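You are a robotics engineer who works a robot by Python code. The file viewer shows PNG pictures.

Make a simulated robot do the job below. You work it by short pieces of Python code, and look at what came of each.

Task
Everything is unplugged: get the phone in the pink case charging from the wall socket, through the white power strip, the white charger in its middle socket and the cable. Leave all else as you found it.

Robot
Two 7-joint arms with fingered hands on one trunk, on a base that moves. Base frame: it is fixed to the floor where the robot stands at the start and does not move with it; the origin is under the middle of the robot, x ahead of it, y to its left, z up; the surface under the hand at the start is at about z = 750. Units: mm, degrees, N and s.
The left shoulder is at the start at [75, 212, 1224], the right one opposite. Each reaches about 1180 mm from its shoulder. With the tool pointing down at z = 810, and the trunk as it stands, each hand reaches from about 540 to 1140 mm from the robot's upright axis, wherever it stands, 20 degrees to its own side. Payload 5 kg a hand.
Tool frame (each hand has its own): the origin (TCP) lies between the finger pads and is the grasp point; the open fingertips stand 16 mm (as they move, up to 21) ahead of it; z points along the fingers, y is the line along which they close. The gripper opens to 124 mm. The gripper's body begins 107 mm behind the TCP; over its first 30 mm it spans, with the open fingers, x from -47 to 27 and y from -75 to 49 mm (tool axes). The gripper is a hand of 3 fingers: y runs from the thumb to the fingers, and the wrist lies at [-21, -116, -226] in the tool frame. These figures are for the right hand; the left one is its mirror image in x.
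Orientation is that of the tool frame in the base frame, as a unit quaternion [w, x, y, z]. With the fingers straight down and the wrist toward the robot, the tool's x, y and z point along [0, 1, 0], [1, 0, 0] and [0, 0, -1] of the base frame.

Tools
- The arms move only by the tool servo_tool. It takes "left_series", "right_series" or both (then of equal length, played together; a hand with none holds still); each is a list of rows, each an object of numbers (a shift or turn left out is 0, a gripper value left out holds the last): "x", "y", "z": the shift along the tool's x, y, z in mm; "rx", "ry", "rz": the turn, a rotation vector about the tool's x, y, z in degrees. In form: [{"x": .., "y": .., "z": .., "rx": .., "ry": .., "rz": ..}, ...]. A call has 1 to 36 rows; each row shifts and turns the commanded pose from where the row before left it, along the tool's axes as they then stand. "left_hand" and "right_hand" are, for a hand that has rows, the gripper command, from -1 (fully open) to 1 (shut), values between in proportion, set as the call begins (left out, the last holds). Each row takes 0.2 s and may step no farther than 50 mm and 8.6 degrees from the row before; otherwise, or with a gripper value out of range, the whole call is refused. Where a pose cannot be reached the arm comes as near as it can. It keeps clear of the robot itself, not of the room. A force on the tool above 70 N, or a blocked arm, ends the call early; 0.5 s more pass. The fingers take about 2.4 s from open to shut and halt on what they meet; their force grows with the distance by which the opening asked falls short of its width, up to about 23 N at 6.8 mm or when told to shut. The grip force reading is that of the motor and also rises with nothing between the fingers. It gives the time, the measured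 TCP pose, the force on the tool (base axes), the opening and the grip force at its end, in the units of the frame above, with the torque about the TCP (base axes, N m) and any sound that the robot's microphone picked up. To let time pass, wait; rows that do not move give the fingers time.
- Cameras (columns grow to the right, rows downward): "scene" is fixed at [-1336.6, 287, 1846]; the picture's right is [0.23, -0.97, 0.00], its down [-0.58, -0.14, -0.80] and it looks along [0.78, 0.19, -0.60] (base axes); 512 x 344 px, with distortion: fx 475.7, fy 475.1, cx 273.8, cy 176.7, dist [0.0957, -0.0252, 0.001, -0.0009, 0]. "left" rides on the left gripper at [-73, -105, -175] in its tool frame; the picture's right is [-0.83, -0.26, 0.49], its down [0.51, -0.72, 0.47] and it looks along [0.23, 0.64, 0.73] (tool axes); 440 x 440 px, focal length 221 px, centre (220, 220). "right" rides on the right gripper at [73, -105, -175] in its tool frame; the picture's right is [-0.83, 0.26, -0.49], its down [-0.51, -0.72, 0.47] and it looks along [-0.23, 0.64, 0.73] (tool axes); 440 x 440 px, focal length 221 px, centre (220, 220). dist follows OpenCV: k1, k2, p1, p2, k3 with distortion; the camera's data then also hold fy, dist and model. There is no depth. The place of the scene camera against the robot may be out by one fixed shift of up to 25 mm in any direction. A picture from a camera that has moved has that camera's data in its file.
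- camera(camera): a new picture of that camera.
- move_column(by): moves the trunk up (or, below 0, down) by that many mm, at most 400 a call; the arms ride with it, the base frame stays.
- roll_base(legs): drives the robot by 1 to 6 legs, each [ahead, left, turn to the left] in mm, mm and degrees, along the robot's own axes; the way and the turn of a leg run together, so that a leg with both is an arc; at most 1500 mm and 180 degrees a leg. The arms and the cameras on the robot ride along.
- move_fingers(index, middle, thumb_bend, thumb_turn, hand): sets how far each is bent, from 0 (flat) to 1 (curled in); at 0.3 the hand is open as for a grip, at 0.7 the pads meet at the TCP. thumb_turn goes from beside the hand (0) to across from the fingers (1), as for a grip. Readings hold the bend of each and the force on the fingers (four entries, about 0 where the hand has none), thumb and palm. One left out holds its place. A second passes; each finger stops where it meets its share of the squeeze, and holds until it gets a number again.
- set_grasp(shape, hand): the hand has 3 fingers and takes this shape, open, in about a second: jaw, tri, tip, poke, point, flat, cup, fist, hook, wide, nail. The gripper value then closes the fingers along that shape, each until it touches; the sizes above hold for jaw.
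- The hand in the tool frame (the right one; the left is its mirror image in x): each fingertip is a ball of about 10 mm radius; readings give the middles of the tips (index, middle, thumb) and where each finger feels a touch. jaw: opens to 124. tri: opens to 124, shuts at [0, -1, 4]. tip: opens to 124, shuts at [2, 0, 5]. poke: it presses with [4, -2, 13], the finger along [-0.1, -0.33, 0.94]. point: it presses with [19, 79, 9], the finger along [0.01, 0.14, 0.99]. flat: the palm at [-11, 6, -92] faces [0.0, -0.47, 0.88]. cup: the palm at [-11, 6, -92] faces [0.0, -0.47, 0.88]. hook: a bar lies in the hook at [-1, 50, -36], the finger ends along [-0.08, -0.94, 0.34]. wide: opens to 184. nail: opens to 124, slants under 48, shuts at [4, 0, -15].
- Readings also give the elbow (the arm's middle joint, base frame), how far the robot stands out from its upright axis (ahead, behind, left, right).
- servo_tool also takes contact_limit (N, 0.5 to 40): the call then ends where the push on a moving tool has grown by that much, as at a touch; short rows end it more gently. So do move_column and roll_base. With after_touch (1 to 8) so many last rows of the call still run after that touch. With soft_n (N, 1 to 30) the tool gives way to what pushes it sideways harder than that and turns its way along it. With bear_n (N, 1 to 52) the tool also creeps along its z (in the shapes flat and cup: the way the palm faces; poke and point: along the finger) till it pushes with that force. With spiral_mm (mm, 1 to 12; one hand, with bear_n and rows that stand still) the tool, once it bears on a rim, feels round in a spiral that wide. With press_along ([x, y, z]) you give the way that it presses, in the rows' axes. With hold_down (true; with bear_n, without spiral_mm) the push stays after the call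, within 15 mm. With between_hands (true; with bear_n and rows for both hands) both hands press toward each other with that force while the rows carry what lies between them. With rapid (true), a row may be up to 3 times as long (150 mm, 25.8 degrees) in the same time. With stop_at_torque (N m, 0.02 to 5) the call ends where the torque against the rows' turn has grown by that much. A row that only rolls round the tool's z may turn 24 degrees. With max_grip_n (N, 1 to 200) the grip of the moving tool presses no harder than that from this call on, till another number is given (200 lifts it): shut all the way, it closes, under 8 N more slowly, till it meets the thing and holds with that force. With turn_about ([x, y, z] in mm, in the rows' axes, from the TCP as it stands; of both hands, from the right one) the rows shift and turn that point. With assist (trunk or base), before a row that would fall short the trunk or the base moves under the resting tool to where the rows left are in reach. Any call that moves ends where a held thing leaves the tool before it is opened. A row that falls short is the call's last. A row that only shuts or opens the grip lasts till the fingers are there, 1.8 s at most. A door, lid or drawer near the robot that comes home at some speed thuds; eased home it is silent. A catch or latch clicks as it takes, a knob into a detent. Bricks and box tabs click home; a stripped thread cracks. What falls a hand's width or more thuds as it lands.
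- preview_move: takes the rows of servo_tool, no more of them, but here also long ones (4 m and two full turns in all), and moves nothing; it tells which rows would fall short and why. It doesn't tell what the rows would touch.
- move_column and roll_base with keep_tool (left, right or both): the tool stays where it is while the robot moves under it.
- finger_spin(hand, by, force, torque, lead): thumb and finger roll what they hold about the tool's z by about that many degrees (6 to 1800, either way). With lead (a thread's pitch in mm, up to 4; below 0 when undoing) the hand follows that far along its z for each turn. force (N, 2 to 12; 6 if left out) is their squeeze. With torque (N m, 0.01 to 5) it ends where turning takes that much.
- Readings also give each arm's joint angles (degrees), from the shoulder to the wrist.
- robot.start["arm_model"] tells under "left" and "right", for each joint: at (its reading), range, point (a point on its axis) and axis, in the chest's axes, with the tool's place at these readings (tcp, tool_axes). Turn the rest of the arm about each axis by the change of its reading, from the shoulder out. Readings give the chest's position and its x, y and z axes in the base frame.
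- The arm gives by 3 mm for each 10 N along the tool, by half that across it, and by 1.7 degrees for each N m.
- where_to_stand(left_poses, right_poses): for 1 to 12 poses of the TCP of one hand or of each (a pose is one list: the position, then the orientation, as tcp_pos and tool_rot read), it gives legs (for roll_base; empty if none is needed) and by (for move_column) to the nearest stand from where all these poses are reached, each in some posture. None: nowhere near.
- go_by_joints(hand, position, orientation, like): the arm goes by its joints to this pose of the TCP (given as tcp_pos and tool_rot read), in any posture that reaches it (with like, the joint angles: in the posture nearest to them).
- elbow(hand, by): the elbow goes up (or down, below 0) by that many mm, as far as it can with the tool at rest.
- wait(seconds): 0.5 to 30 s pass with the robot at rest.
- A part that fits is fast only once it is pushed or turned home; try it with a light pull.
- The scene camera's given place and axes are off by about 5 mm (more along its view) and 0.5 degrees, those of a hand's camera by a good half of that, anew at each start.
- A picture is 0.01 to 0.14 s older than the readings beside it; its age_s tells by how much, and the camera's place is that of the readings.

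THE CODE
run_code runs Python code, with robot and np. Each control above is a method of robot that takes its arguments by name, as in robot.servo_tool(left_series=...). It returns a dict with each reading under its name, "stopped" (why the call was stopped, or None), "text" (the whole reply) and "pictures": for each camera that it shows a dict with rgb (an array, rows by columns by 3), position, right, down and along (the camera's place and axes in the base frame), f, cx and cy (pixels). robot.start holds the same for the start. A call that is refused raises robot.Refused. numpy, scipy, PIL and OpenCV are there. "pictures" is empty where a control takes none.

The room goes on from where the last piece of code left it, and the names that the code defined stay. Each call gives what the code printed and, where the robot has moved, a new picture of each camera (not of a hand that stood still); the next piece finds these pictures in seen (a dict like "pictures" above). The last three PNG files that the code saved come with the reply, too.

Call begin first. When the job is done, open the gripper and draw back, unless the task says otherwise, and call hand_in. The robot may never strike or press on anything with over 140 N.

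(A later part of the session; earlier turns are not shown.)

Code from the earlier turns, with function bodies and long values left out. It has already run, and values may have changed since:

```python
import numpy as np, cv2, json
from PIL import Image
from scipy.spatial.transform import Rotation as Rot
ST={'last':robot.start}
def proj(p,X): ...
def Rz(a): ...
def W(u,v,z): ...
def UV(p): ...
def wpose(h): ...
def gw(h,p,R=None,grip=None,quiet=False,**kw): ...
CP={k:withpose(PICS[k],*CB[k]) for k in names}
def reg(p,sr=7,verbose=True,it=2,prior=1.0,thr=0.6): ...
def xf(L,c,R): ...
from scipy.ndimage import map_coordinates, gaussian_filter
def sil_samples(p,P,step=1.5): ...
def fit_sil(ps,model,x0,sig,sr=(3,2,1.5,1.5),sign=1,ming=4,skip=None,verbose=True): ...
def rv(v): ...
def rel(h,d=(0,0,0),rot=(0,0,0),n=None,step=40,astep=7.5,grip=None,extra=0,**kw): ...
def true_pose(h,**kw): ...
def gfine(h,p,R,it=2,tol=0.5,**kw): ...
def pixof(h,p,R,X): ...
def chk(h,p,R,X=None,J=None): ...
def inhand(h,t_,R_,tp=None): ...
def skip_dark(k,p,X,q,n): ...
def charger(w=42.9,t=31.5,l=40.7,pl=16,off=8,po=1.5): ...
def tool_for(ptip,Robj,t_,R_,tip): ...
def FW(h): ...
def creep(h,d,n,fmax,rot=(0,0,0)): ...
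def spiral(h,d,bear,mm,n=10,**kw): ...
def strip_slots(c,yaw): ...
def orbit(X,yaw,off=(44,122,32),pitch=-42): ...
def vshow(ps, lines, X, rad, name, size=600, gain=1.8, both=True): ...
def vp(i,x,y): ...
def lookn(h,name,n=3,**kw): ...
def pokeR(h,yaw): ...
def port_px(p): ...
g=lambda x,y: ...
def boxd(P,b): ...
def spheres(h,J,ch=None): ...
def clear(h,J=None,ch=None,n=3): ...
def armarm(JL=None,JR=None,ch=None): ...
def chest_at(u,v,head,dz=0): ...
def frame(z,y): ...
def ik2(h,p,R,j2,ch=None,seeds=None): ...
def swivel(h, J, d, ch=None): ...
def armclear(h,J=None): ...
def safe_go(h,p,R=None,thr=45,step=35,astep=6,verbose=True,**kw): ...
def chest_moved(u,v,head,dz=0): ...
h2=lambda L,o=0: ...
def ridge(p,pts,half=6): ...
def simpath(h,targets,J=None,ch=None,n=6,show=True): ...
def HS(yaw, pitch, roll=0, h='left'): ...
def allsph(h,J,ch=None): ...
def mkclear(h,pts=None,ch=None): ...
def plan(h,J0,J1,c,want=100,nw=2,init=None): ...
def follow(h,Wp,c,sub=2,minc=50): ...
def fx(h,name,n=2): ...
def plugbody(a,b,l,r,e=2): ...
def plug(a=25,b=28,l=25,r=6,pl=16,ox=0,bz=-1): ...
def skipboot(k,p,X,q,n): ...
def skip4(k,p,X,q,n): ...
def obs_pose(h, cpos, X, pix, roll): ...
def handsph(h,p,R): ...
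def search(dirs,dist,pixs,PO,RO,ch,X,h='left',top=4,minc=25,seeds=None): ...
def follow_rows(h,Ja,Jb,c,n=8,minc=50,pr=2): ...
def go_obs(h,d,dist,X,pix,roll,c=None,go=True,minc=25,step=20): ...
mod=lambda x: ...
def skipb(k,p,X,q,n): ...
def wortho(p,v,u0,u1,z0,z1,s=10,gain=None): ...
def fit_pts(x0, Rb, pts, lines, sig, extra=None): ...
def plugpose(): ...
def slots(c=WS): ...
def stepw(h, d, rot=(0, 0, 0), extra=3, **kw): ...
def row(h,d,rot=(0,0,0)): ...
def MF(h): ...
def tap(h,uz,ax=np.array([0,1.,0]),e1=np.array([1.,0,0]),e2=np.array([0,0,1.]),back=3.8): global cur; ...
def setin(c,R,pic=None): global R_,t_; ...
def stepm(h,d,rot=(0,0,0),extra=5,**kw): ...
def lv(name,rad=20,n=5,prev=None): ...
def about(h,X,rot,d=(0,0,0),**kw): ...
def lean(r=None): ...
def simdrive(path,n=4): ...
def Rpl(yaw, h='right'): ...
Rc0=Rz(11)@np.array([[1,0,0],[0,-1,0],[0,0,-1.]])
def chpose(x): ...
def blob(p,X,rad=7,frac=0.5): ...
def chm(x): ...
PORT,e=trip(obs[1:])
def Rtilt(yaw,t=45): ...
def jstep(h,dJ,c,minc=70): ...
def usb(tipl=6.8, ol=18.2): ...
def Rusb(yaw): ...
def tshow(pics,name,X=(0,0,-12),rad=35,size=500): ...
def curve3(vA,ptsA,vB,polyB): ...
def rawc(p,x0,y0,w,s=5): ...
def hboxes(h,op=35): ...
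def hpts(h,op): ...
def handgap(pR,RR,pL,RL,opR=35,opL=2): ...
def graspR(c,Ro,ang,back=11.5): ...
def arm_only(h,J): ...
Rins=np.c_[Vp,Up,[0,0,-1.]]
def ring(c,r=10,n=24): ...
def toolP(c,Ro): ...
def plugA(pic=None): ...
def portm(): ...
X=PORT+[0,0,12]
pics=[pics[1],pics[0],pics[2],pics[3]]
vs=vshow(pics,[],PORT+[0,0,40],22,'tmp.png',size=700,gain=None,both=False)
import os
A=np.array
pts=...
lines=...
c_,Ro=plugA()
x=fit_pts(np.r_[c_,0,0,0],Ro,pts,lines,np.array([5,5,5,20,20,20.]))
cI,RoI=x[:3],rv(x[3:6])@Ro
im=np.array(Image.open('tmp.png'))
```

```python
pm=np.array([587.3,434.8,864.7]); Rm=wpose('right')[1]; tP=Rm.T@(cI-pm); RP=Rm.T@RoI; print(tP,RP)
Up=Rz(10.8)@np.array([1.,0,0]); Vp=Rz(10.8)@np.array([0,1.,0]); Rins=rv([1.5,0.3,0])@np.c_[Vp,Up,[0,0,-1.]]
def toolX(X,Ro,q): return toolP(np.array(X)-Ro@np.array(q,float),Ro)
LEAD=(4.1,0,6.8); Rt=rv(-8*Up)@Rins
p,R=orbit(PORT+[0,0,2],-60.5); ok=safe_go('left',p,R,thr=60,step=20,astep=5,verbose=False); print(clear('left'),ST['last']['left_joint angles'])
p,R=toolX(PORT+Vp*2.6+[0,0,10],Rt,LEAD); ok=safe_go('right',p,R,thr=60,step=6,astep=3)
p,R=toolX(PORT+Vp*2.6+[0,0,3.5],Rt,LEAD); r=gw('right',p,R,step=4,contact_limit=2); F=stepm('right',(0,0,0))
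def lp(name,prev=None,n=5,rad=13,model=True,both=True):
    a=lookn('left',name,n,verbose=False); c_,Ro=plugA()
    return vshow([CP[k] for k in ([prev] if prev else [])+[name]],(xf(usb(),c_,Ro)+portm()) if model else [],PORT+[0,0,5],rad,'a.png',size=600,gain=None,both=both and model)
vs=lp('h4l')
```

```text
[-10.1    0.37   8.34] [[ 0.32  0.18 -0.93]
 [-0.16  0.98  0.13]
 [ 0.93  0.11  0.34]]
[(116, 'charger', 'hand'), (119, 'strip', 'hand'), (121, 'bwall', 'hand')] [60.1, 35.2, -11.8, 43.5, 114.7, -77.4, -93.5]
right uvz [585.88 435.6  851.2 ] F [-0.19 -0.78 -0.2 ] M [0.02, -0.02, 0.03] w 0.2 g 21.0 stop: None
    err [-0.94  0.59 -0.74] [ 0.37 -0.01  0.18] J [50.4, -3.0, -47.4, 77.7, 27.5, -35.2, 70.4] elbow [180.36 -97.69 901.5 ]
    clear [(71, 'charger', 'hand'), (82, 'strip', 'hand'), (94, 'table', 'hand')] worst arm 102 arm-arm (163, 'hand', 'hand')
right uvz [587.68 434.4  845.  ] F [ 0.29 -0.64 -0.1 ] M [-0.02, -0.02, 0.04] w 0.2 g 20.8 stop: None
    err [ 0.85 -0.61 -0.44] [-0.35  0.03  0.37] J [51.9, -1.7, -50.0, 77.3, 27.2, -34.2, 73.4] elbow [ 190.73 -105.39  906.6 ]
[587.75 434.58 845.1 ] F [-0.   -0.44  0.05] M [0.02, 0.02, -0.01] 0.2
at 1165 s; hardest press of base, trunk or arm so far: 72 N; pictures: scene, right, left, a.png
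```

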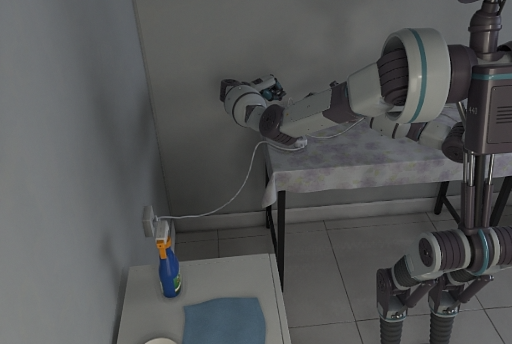

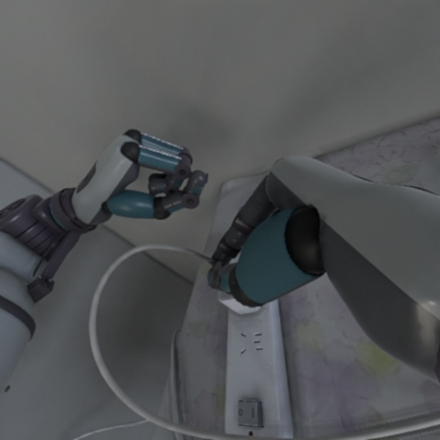

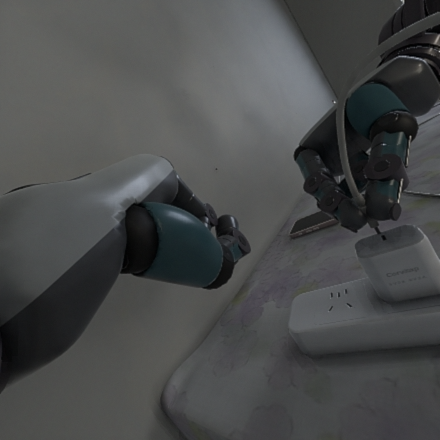

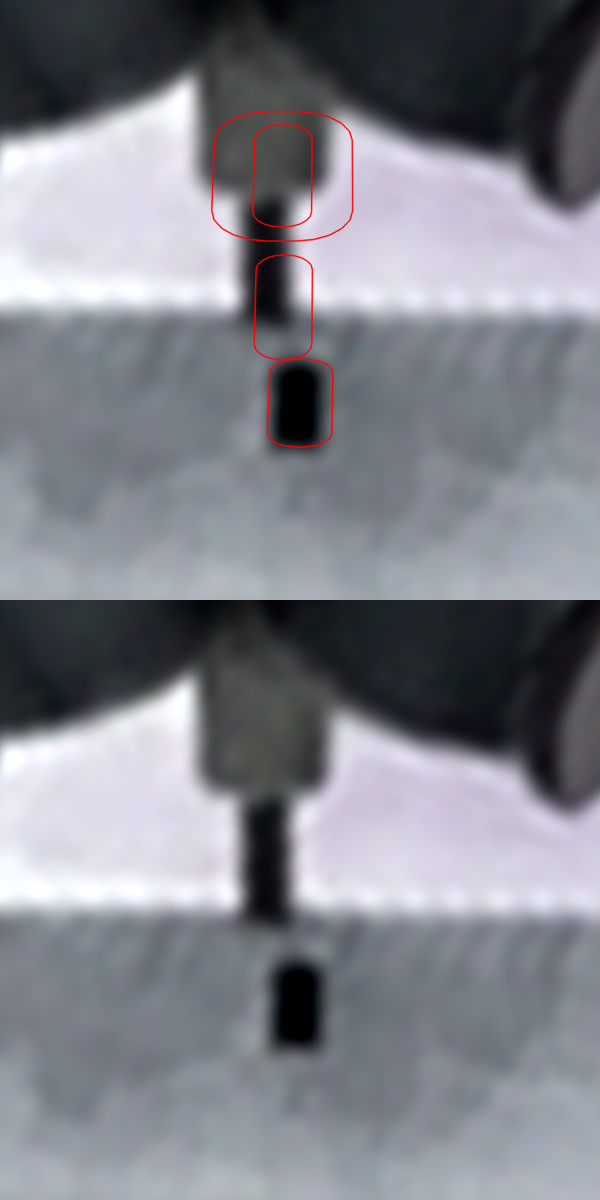

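```python
F=stepm('right',-1.35*Up+[0,0,-1.5])
vs=lp('h5l',prev='h4l',model=False)
```

```text
[586.95 433.6  845.2 ] F [ 0.18  0.01 -0.12] M [0.0, 0.0, -0.01] 0.3
at 1167 s; hardest press of base, trunk or arm so far: 72 N; pictures: scene, a.png
```

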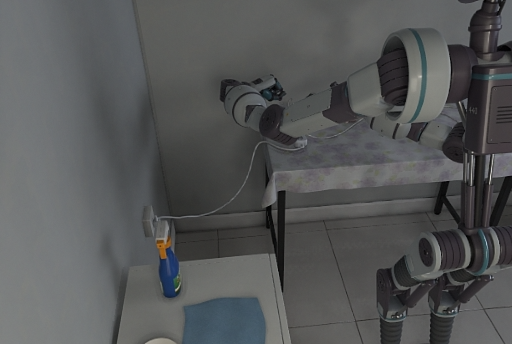

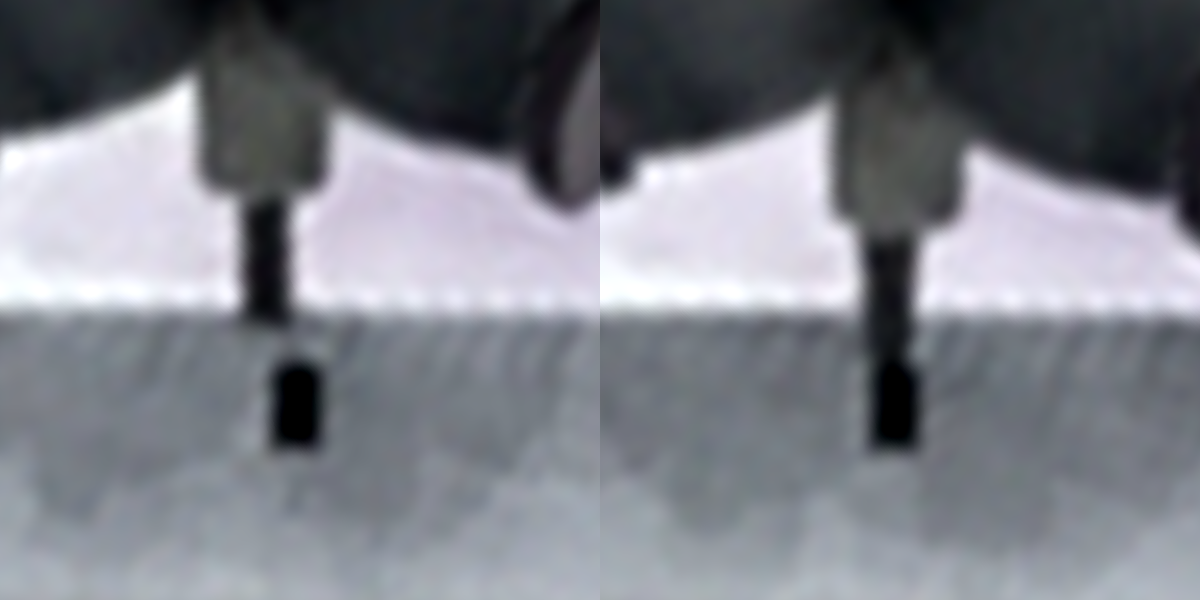

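```python
p,R=orbit(PORT+[0,0,-6],-28); ok=safe_go('left',p,R,thr=60,step=20,astep=5,verbose=False); print(clear('left'),ST['last']['left_joint angles'])
vs=lp('h6l',prev='h5l',model=False)
```

```text
[(117, 'charger', 'hand'), (117, 'strip', 'cam'), (124, 'table', 'hand')] [32.9, 40.5, -0.8, 76.1, 110.8, -38.5, -74.4]
at 1172 s; hardest press of base, trunk or arm so far: 72 N; pictures: scene, left, a.png
```

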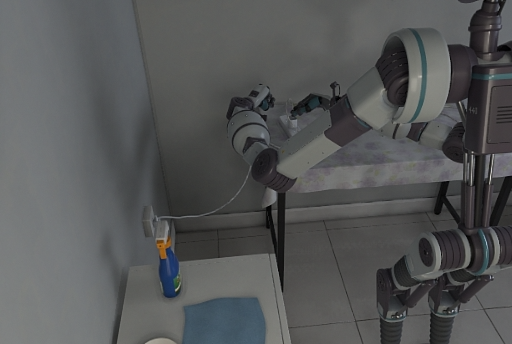

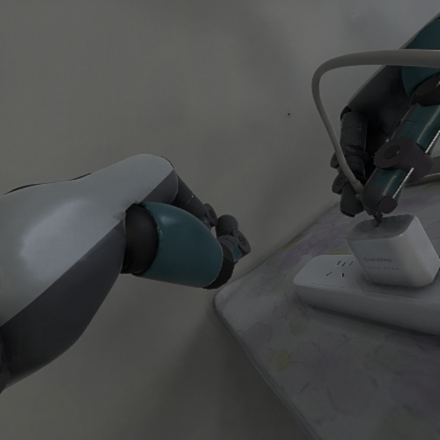

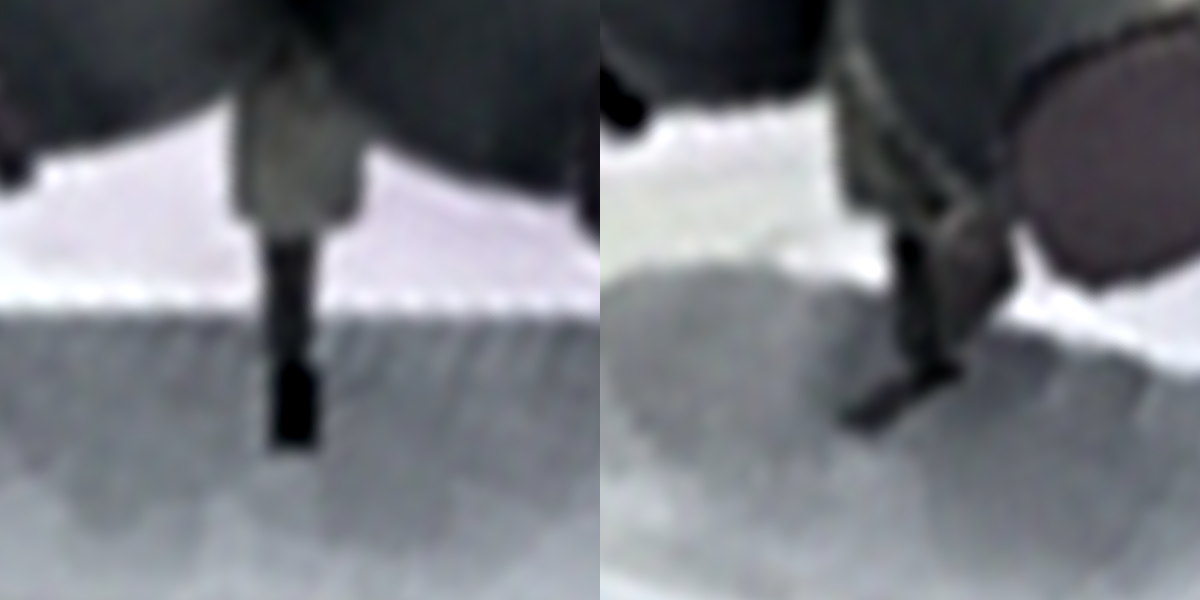

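```python
v2=vshow([CP['h5l'],CP['h6l']],[],PORT+[0,0,17],22,'a.png',size=700,gain=None,both=False)
```

```text
at 1172 s; hardest press of base, trunk or arm so far: 72 N; pictures: a.png
```

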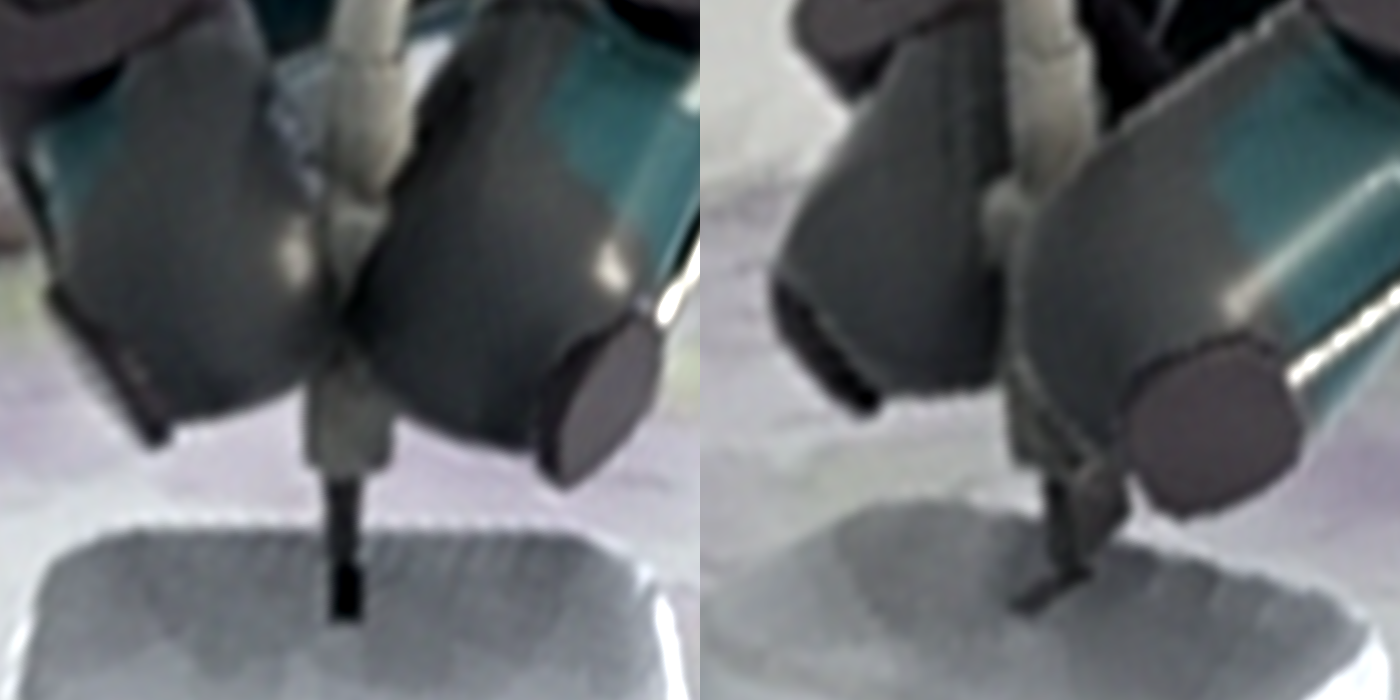

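```python
pts=[(v2[0],A([343,563.]),(3.9,0,6.8),4),(v2[1],A([366,567.]),(3.9,0,6.8),3),(v2[1],A([428,508.]),(-3.3,-1.1,6.8),5),(v2[0],A([348,474.]),(5.1,0,0),3),(v2[1],A([330,467.]),(5.1,0,0),6),
     (v2[0],A([369,50.]),(0,0,-26.7),4),(v2[1],A([347,52.]),(0,0,-26.7),4)]
lines=[(v2[0],(342,500),(0,0,0),(0,0,6),2),(v2[0],(365,150),(0,0,-20),(0,0,-26),4),(v2[1],(356,140),(0,0,-20),(0,0,-26),4),(v2[1],(342,490),(3.65,1.0,0),(3.65,1.0,6),3),(v2[1],(349,550),(3.65,1.0,0),(3.65,1.0,6),3)]
c_,Ro=plugA()
x=fit_pts(np.r_[c_,0,0,0],Ro,pts,lines,np.array([5,5,5,20,20,3.]))
cI,RoI=x[:3],rv(x[3:6])@Ro
def relport(c,Ro): print('lead (w,t,a):',Rins.T@(c+Ro@A(LEAD)-PORT),'tip centre',Rins.T@(c+Ro@A([0,0,6.8])-PORT),'rot (w,t,a):',np.degrees(Rot.from_matrix(Rins.T@Ro).as_rotvec()))
relport(cI,RoI); relport(c_,Ro)
vshow([CP['h5l'],CP['h6l']],xf(usb(),cI,RoI)+portm(),PORT+[0,0,17],22,'a.png',size=700,gain=None,both=False)
```

```text
[586.5, 434.76, 831.74, -3.07, -2.65, 0.86] res [0.6, -3.9, -3.0, -4.3, -0.2, -1.0, 0.2, 0.0, 1.7, 1.3, -1.7, 4.0, 1.7, 2.3, -1.8, -1.5, 0.9, 0.3, 1.0] sd [0.25, 0.35, 0.29, 1.5, 1.07, 2.16]
lead (w,t,a): [-1.08  0.32 -2.36] tip centre [-5.09  0.38 -3.2 ] rot (w,t,a): [ -1.85 -11.74  -1.03]
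lead (w,t,a): [ 1.85 -1.35 -2.19] tip centre [-2.21 -1.33 -2.78] rot (w,t,a): [ 0.2  -8.23 -0.27]
at 1172 s; hardest press of base, trunk or arm so far: 72 N; pictures: a.png
```

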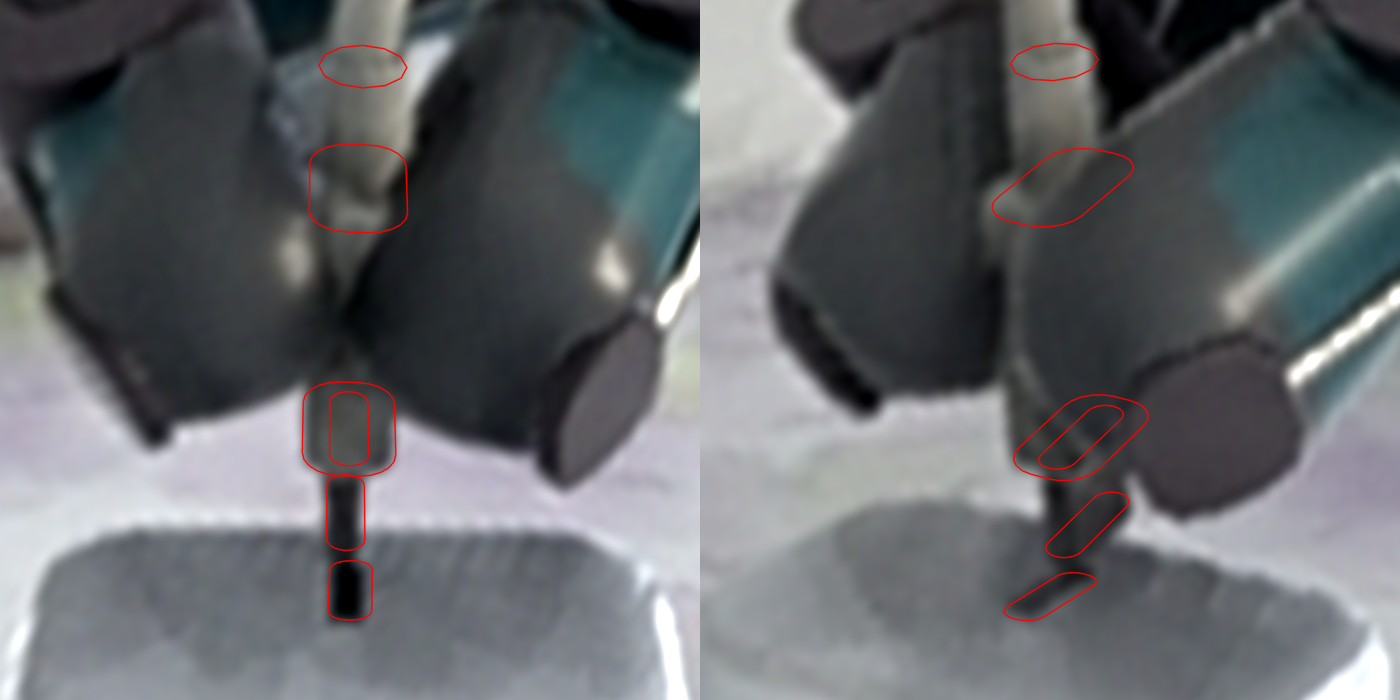

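```python
LEAD=(4.1,0,7.3); Xl=cI+RoI@A(LEAD)
F=about('right',Xl,Rins@A([1.6,4,0]),Rins@A([3.4,-0.25,0]),extra=4)
vs=lp('h7l',prev='h6l',model=False,rad=15)
```

```text
[587.07 436.22 844.2 ] F [0.41 0.21 0.02] M [0.03, -0.01, 0.0] 0.0
at 1173 s; hardest press of base, trunk or arm so far: 72 N; pictures: scene, right, a.png
```

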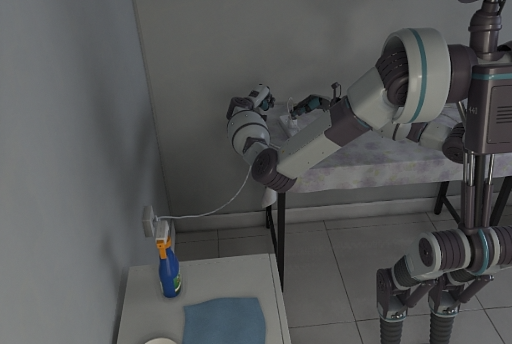

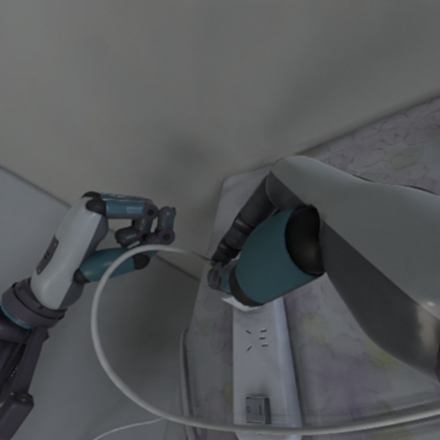

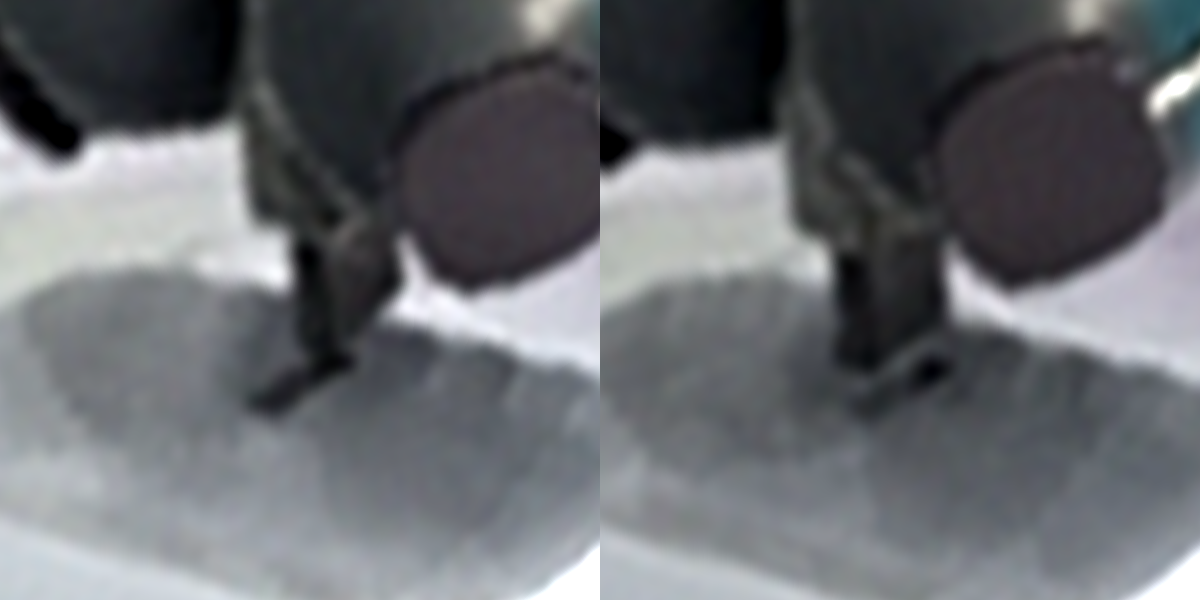

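```python
p,R=orbit(PORT+[0,0,-2],-60.5); ok=safe_go('left',p,R,thr=60,step=20,astep=5,verbose=False)
vs=lp('h8l',prev='h7l',model=False,rad=13)
```

```text
at 1179 s; hardest press of base, trunk or arm so far: 72 N; pictures: scene, left, a.png
```

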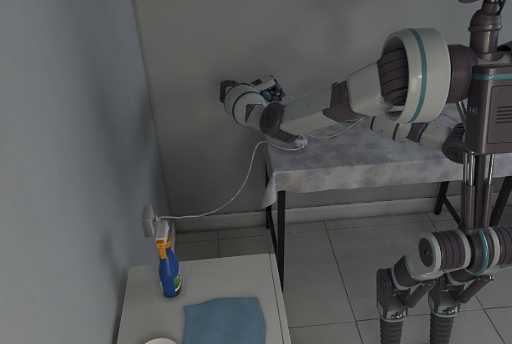

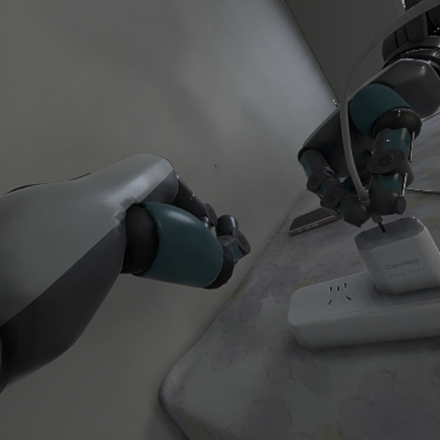

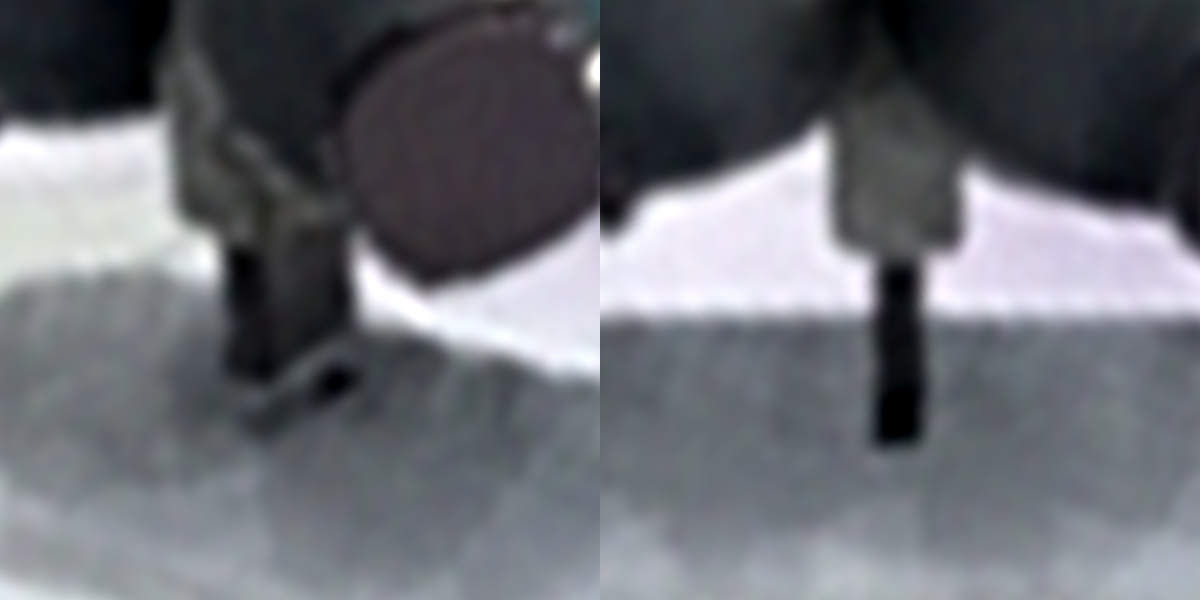

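```python
F=stepm('right',-1.0*Vp+[0,0,-0.8])
fr=[]
for i in range(7):
    F=stepm('right',[0,0,-0.7]); fr.append(lookn('left','h9l%d'%i,3,verbose=False))
    if F[2]>1.8: break
vshow(fr[-6:],[],PORT+[0,0,5],13,'a.png',size=300,gain=None,both=False)
```

```text
[587.18 436.5  845.2 ] F [-0.02 -0.25  0.12] M [-0.02, -0.02, 0.0] 0.0  
[586.54 436.21 842.1 ] F [-0.09  0.1  -0.36] M [-0.02, -0.0, 0.0] 0.0  
[586.54 436.21 842.  ] F [-0.03 -0.04 -0.01] M [-0.01, 0.04, 0.0] 0.1  
[586.91 435.21 842.4 ] F [ 0.23 -0.1   0.02] M [0.02, 0.02, 0.0] 0.1  
[586.95 435.31 842.4 ] F [ 0.   -0.02  0.29] M [0.02, 0.02, 0.01] 0.1  
[587.36 436.12 840.3 ] F [-0.02 -0.03 -0.1 ] M [0.01, -0.04, 0.0] 0.5  
[586.81 435.79 838.6 ] F [ 0.1   0.07 -0.26] M [-0.02, 0.02, 0.0] 0.5  
[586.81 435.79 838.6 ] F [ 0.07 -0.03 -0.05] M [0.02, 0.02, 0.02] 0.5
at 1193 s; hardest press of base, trunk or arm so far: 72 N; pictures: scene, right, a.png
```

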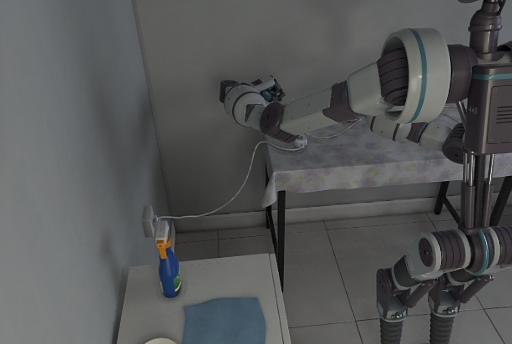

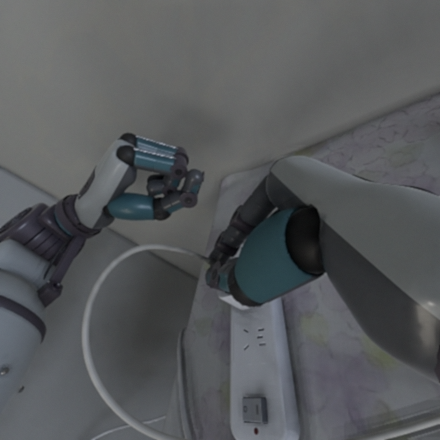

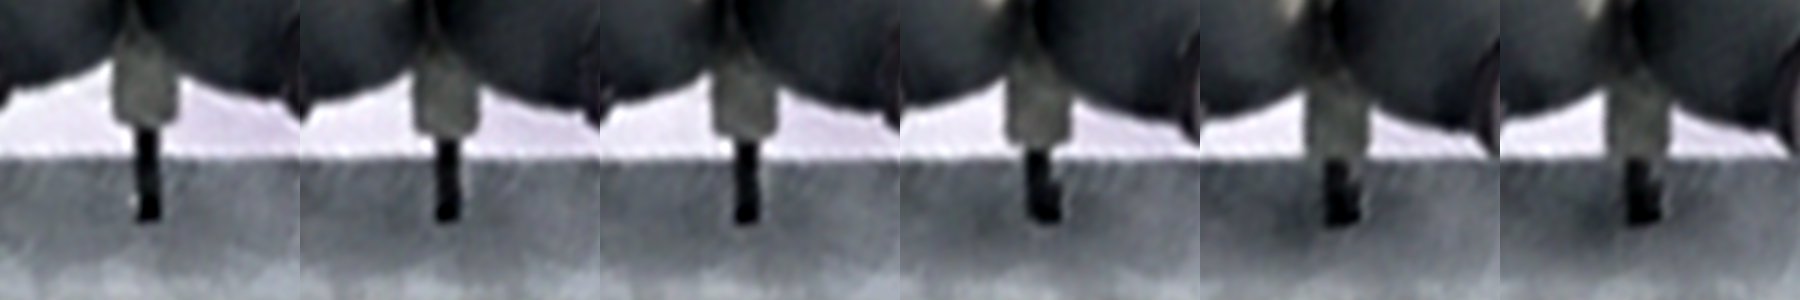

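```python
vs=lp('h10l',prev='h8l',model=False,rad=13,n=6)
```

```text
at 1193 s; hardest press of base, trunk or arm so far: 72 N; pictures: a.png
```

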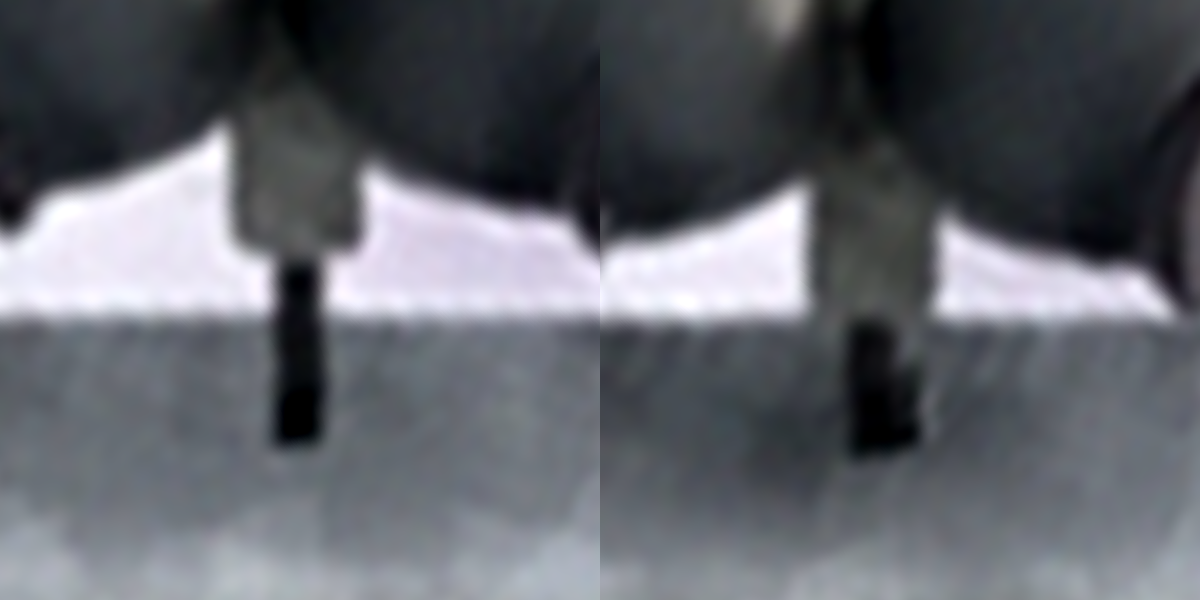

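```python
def view(p,X,rad,size=600):
    o=p['position']; a=W(*X)-o; d=np.linalg.norm(a); a=a/d; rt=np.cross(a,[0,0,1.]); rt/=np.linalg.norm(rt); dn=np.cross(a,rt)
    f=size/2/rad*d; g=(np.arange(size)-size/2)/f; D=a+g[None,:,None]*rt+g[:,None,None]*dn
    m=proj(p,o+D*d).astype(np.float32); return cv2.remap(p['rgb'].astype(np.float32),m[...,0],m[...,1],cv2.INTER_LANCZOS4).mean(2)
def omx(p,y0=280,y1=300):
    I=view(p,PORT+[0,0,5],13)[y0:y1].mean(0); g=np.gradient(gaussian_filter(I,3)); l=170+g[170:290].argmin(); r=300+g[300:420].argmax()
    return ((l+r)/2-297)/23.08,(r-l)/23.08
print(omx(CP['h8l'],200,230),omx(CP['h10l']))
fr=[CP['h10l']]
F=stepm('right',-0.9*Up-0.8*Vp+[0,0,0.0]); fr.append(lookn('left','h11l',4,verbose=False)); e,w_=omx(fr[-1]); print(e,w_)
for i in range(3):
    if abs(e)<0.2: break
    F=stepm('right',np.clip(e,-0.5,0.5)*Up*0.8); fr.append(lookn('left','h11l',4,verbose=False)); e,w_=omx(fr[-1]); print(e,w_)
vshow(fr[-4:],[],PORT+[0,0,5],13,'a.png',size=450,gain=None,both=False)
```

```text
(np.float64(0.0), np.float64(5.805892547660313)) (np.float64(-1.1048526863084922), np.float64(5.675909878682843))
[585.29 435.71 839.9 ] F [0.52 0.35 0.61] M [0.05, -0.04, -0.01] 0.0  
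0.0 5.719237435008666
at 1195 s; hardest press of base, trunk or arm so far: 72 N; pictures: scene, a.png
```

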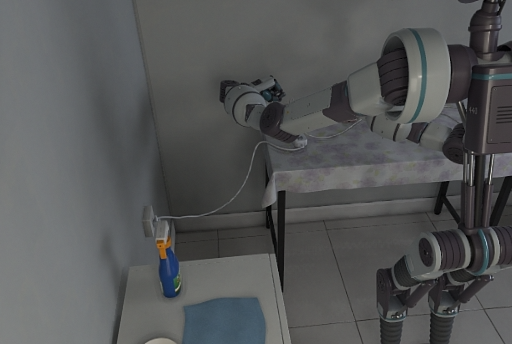

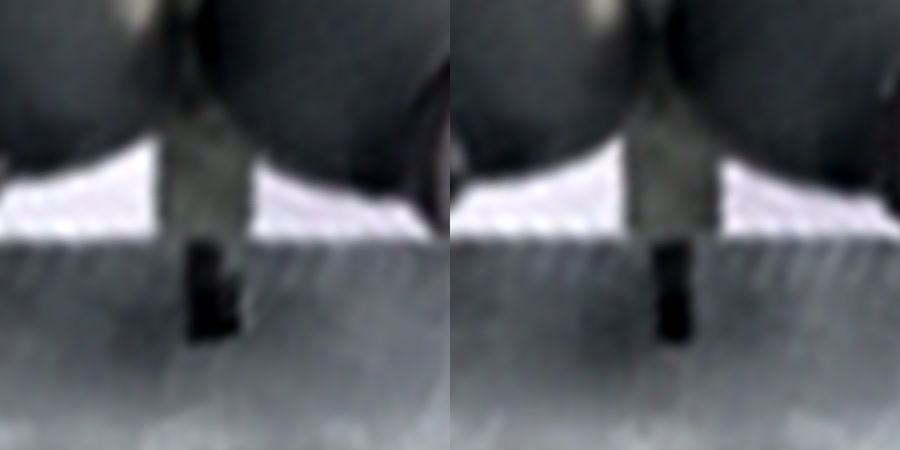

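```python
fr=[CP['h11l']]
for i in range(6):
    dz=-0.4 if F[2]<1.2 else 0
    F=stepm('right',np.clip(e,-0.4,0.4)*Up*0.7*(abs(e)>0.15)-0.5*Vp+[0,0,dz]); fr.append(lookn('left','h12l',4,verbose=False)); e,w_=omx(fr[-1]); 
    I=view(fr[-1],PORT+[0,0,5],13)[:,285:310].mean(1); g=np.gradient(gaussian_filter(I,3)); yb=400+g[400:500].argmax(); yt=300+g[300:420].argmin(); print('    e',round(e,2),'bottom',yb,'shoulder',yt)
    if yt>345 or F[2]>4: break
vshow(fr[-6:],[],PORT+[0,0,5],13,'a.png',size=300,gain=None,both=False)
```

```text
[585.55 433.27 839.1 ] F [1.13 0.61 1.89] M [0.03, -0.07, 0.03] 0.0  
    e 0.17 bottom 457 shoulder 318
[585.74 433.2  839.3 ] F [1.38 0.8  2.39] M [0.02, -0.04, -0.01] 0.0  
    e 0.22 bottom 459 shoulder 321
[585.3  434.32 838.5 ] F [1.41 0.95 2.51] M [0.04, 0.01, -0.01] 0.0  
    e 0.37 bottom 455 shoulder 310
[585.3  434.32 838.5 ] F [1.42 1.23 2.93] M [0.07, -0.02, 0.0] 0.0  
    e 0.37 bottom 455 shoulder 310
[585.3  434.32 838.6 ] F [0.99 1.23 2.81] M [0.03, -0.01, -0.01] 0.0  
    e 0.37 bottom 455 shoulder 313
[586.24 433.12 838.9 ] F [0.25 0.77 3.32] M [0.06, -0.0, -0.01] 0.0  
    e -0.15 bottom 455 shoulder 314
at 1203 s; hardest press of base, trunk or arm so far: 72 N; pictures: scene, a.png
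```

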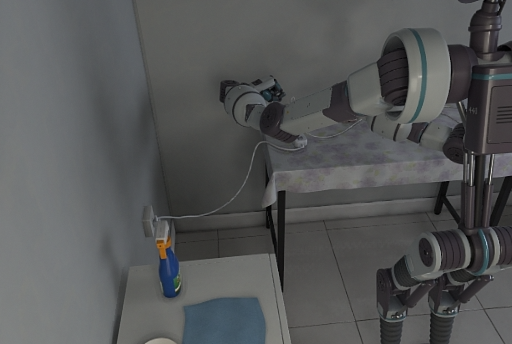

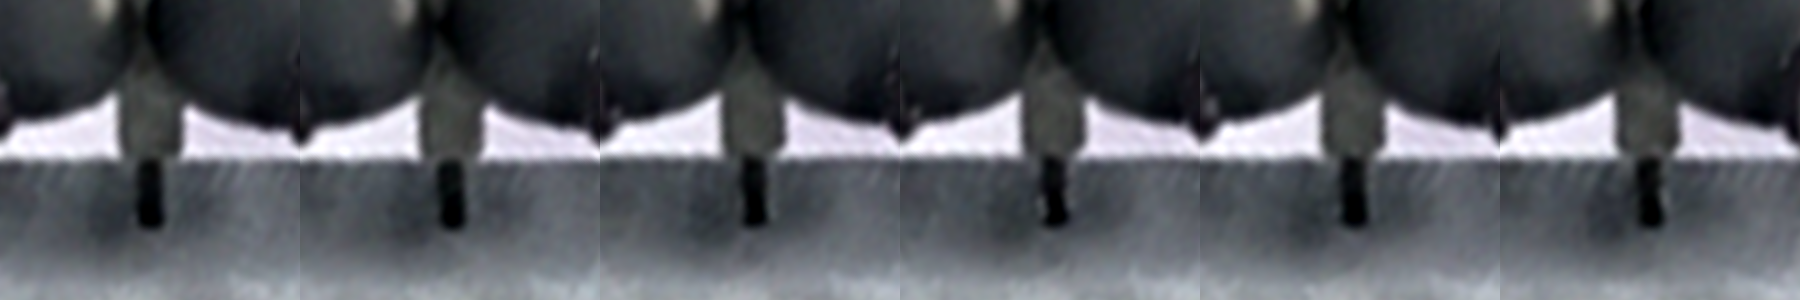

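```python
F=stepm('right',[0,0,1.5]); F=stepm('right',[0,0,1.5])
a=lookn('left','h13l',5,verbose=False); print(omx(a,240,270))
p,R=orbit(PORT+[0,0,-8],-24); ok=safe_go('left',p,R,thr=60,step=20,astep=5,verbose=False); print(clear('left'))
b=lookn('left','h14l',6,verbose=False)
v2=vshow([a,b],portm(),PORT+[0,0,16],21,'a.png',size=700,gain=None,both=False)
```

```text
[586.01 431.92 840.8 ] F [-0.01  0.52 -0.07] M [0.01, -0.01, 0.0] 0.0  
[588.85 432.68 840.8 ] F [-0.1  -0.28 -0.14] M [-0.03, -0.01, 0.02] 0.0  
(np.float64(-0.8015597920277296), np.float64(2.2097053726169844))
[(114, 'strip', 'cam'), (117, 'charger', 'hand'), (126, 'table', 'hand')]
at 1211 s; hardest press of base, trunk or arm so far: 72 N; pictures: scene, left, a.png
```

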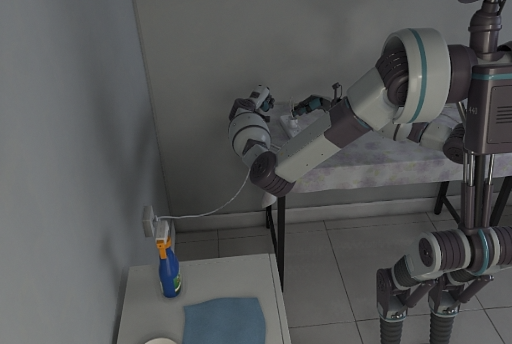

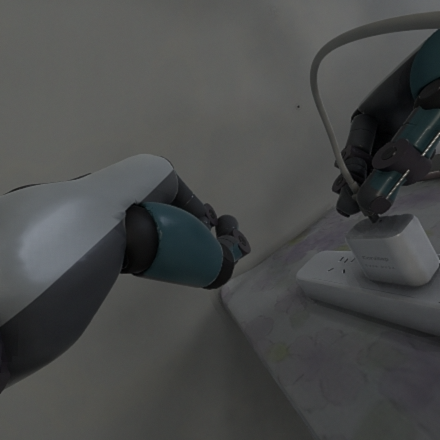

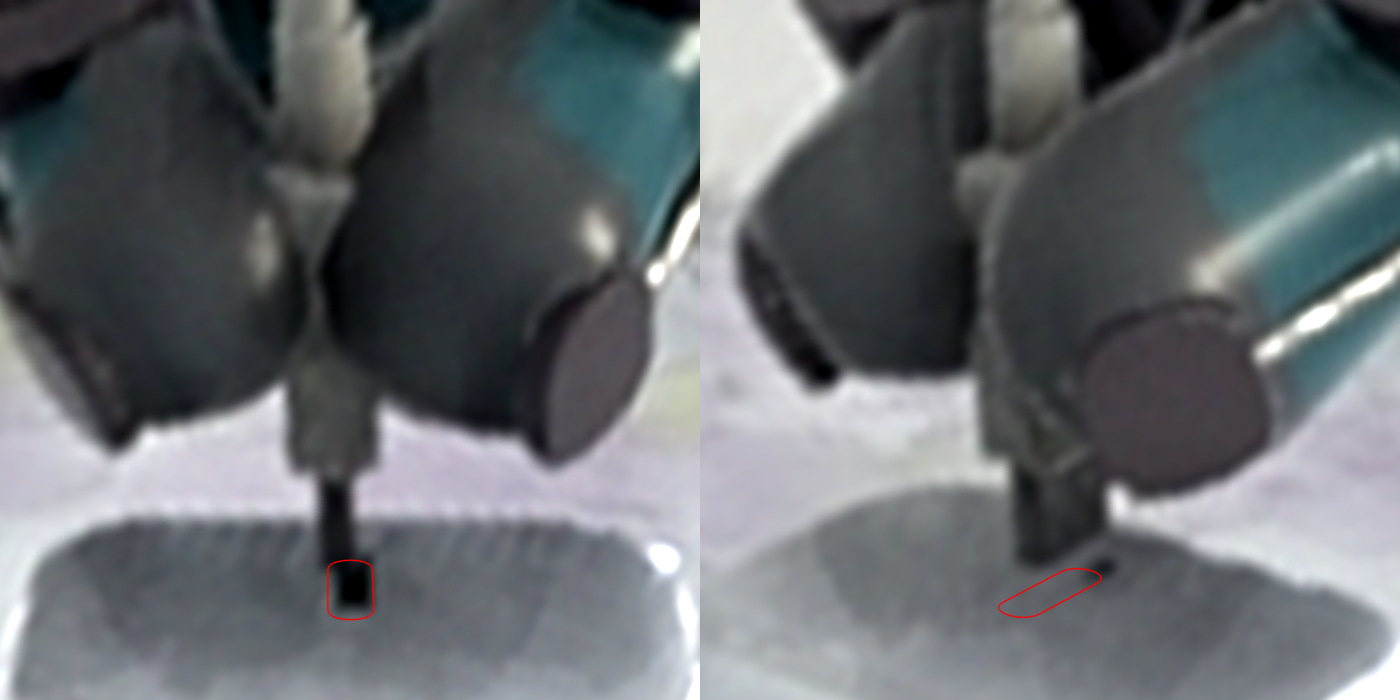

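```python
cC=np.array([584.78,442.13,801.47]); RC=rv([1.89,0.19,0.42])@Rc0
vshow([CP['h8l'],CP['h13l'],CP['h6l'],CP['h14l']],xf(charger(po=2.9)[:2],cC,RC)+portm(),PORT+[0,0,-14],36,'tmp.png',size=650,gain=None,both=False)
im=np.array(Image.open('tmp.png')); os.remove('tmp.png'); Image.fromarray(np.vstack([im[:,:1300],im[:,1300:]])).save('a.png')
for k in ('h8l','h13l','h6l','h14l'): print(k,reg(CP[k]) is None)
```

```text
reg n 143 med 0.12 d [-1.64, 0.73, -0.71, 0.01, 0.11, -0.08]
h8l False
reg n 142 med 0.13 d [-0.97, 1.24, -0.34, -0.04, 0.04, -0.12]
h13l False
reg n 115 med 0.14 d [-1.38, 1.01, 0.13, -0.03, 0.07, -0.05]
h6l False
reg n 109 med 0.15 d [-0.52, 0.32, 0.11, -0.07, 0.02, 0.03]
h14l False
at 1211 s; hardest press of base, trunk or arm so far: 72 N; pictures: a.png
```

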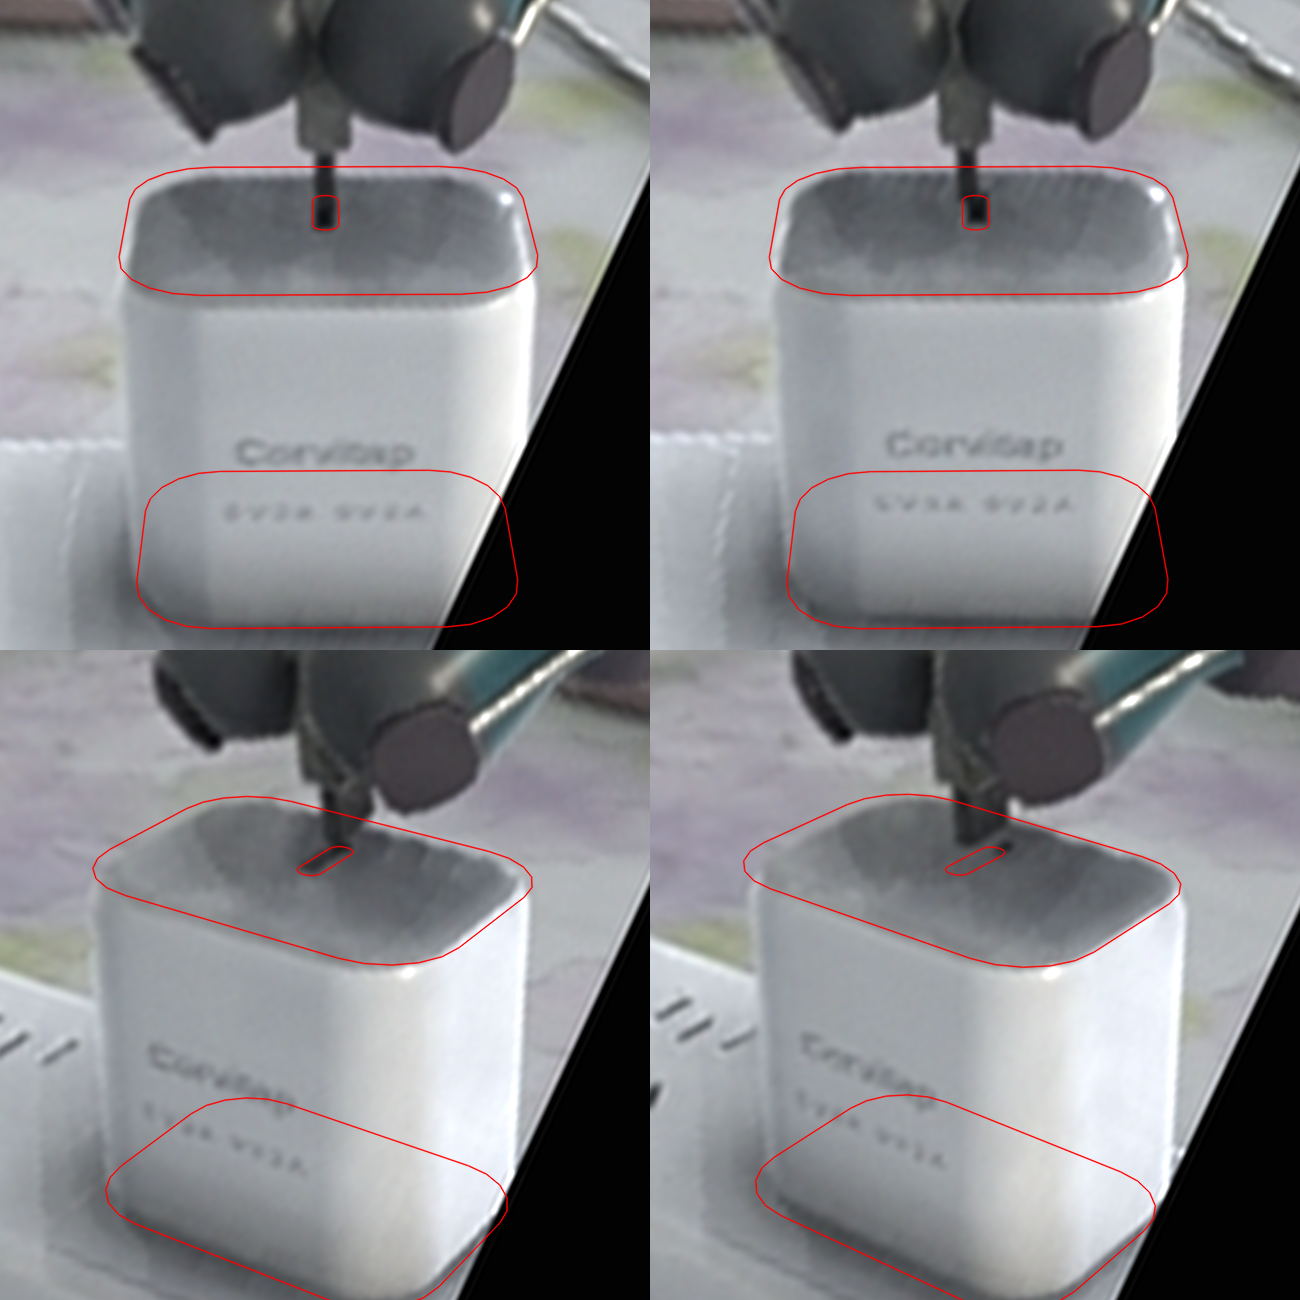

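```python
p,R=orbit(PORT+[0,0,-2],-60.5); ok=safe_go('left',p,R,thr=60,step=20,astep=5,verbose=False)
def meas(p):
    I=view(p,PORT+[0,0,5],13); col=gaussian_filter(I[:,270:325].min(1),3)
    g=np.gradient(gaussian_filter(I[:,280:315].mean(1),3)); yb=405+g[405:500].argmax()
    def cx(y0,y1,a,b):
        q=gaussian_filter(I[y0:y1].mean(0),3); g=np.gradient(q); l=a+g[a:300].argmin(); r=l+25+g[l+25:b].argmax(); return (l+r)/2,(r-l)
    # overmould edges where the background is bright
    best=None
    for y in range(120,300,6):
        q=np.gradient(gaussian_filter(I[y:y+12].mean(0),3)); l=170+q[170:270].argmin(); r=325+q[325:420].argmax(); s=min(-q[l],q[r])
        if 120<r-l<145 and s>1.0: best=((l+r)/2,y)
    px=cx(yb-28,yb-10,240,360)
    return dict(om=None if best is None else round((best[0]-px[0])/23.08,2),omy=None if best is None else best[1],port=px,yb=yb)
fr=[lookn('left','h15l',5,verbose=False)]; print(meas(fr[-1]))
F=stepm('right',-0.8*Up+[0,0,-0.5]); fr.append(lookn('left','h16l',5,verbose=False)); print(meas(fr[-1]))
vshow(fr,[],PORT+[0,0,5],13,'a.png',size=600,gain=None,both=False)
```

```text
{'om': np.float64(-0.48), 'omy': 234, 'port': (np.float64(305.5), np.int64(49)), 'yb': np.int64(431)}
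[587.28 432.2  841.4 ] F [ 0.24 -0.09  0.11] M [0.02, -0.02, 0.02] 0.0  
{'om': np.float64(-0.61), 'omy': 234, 'port': (np.float64(304.0), np.int64(50)), 'yb': np.int64(432)}
at 1221 s; hardest press of base, trunk or arm so far: 72 N; pictures: scene, left, a.png
```

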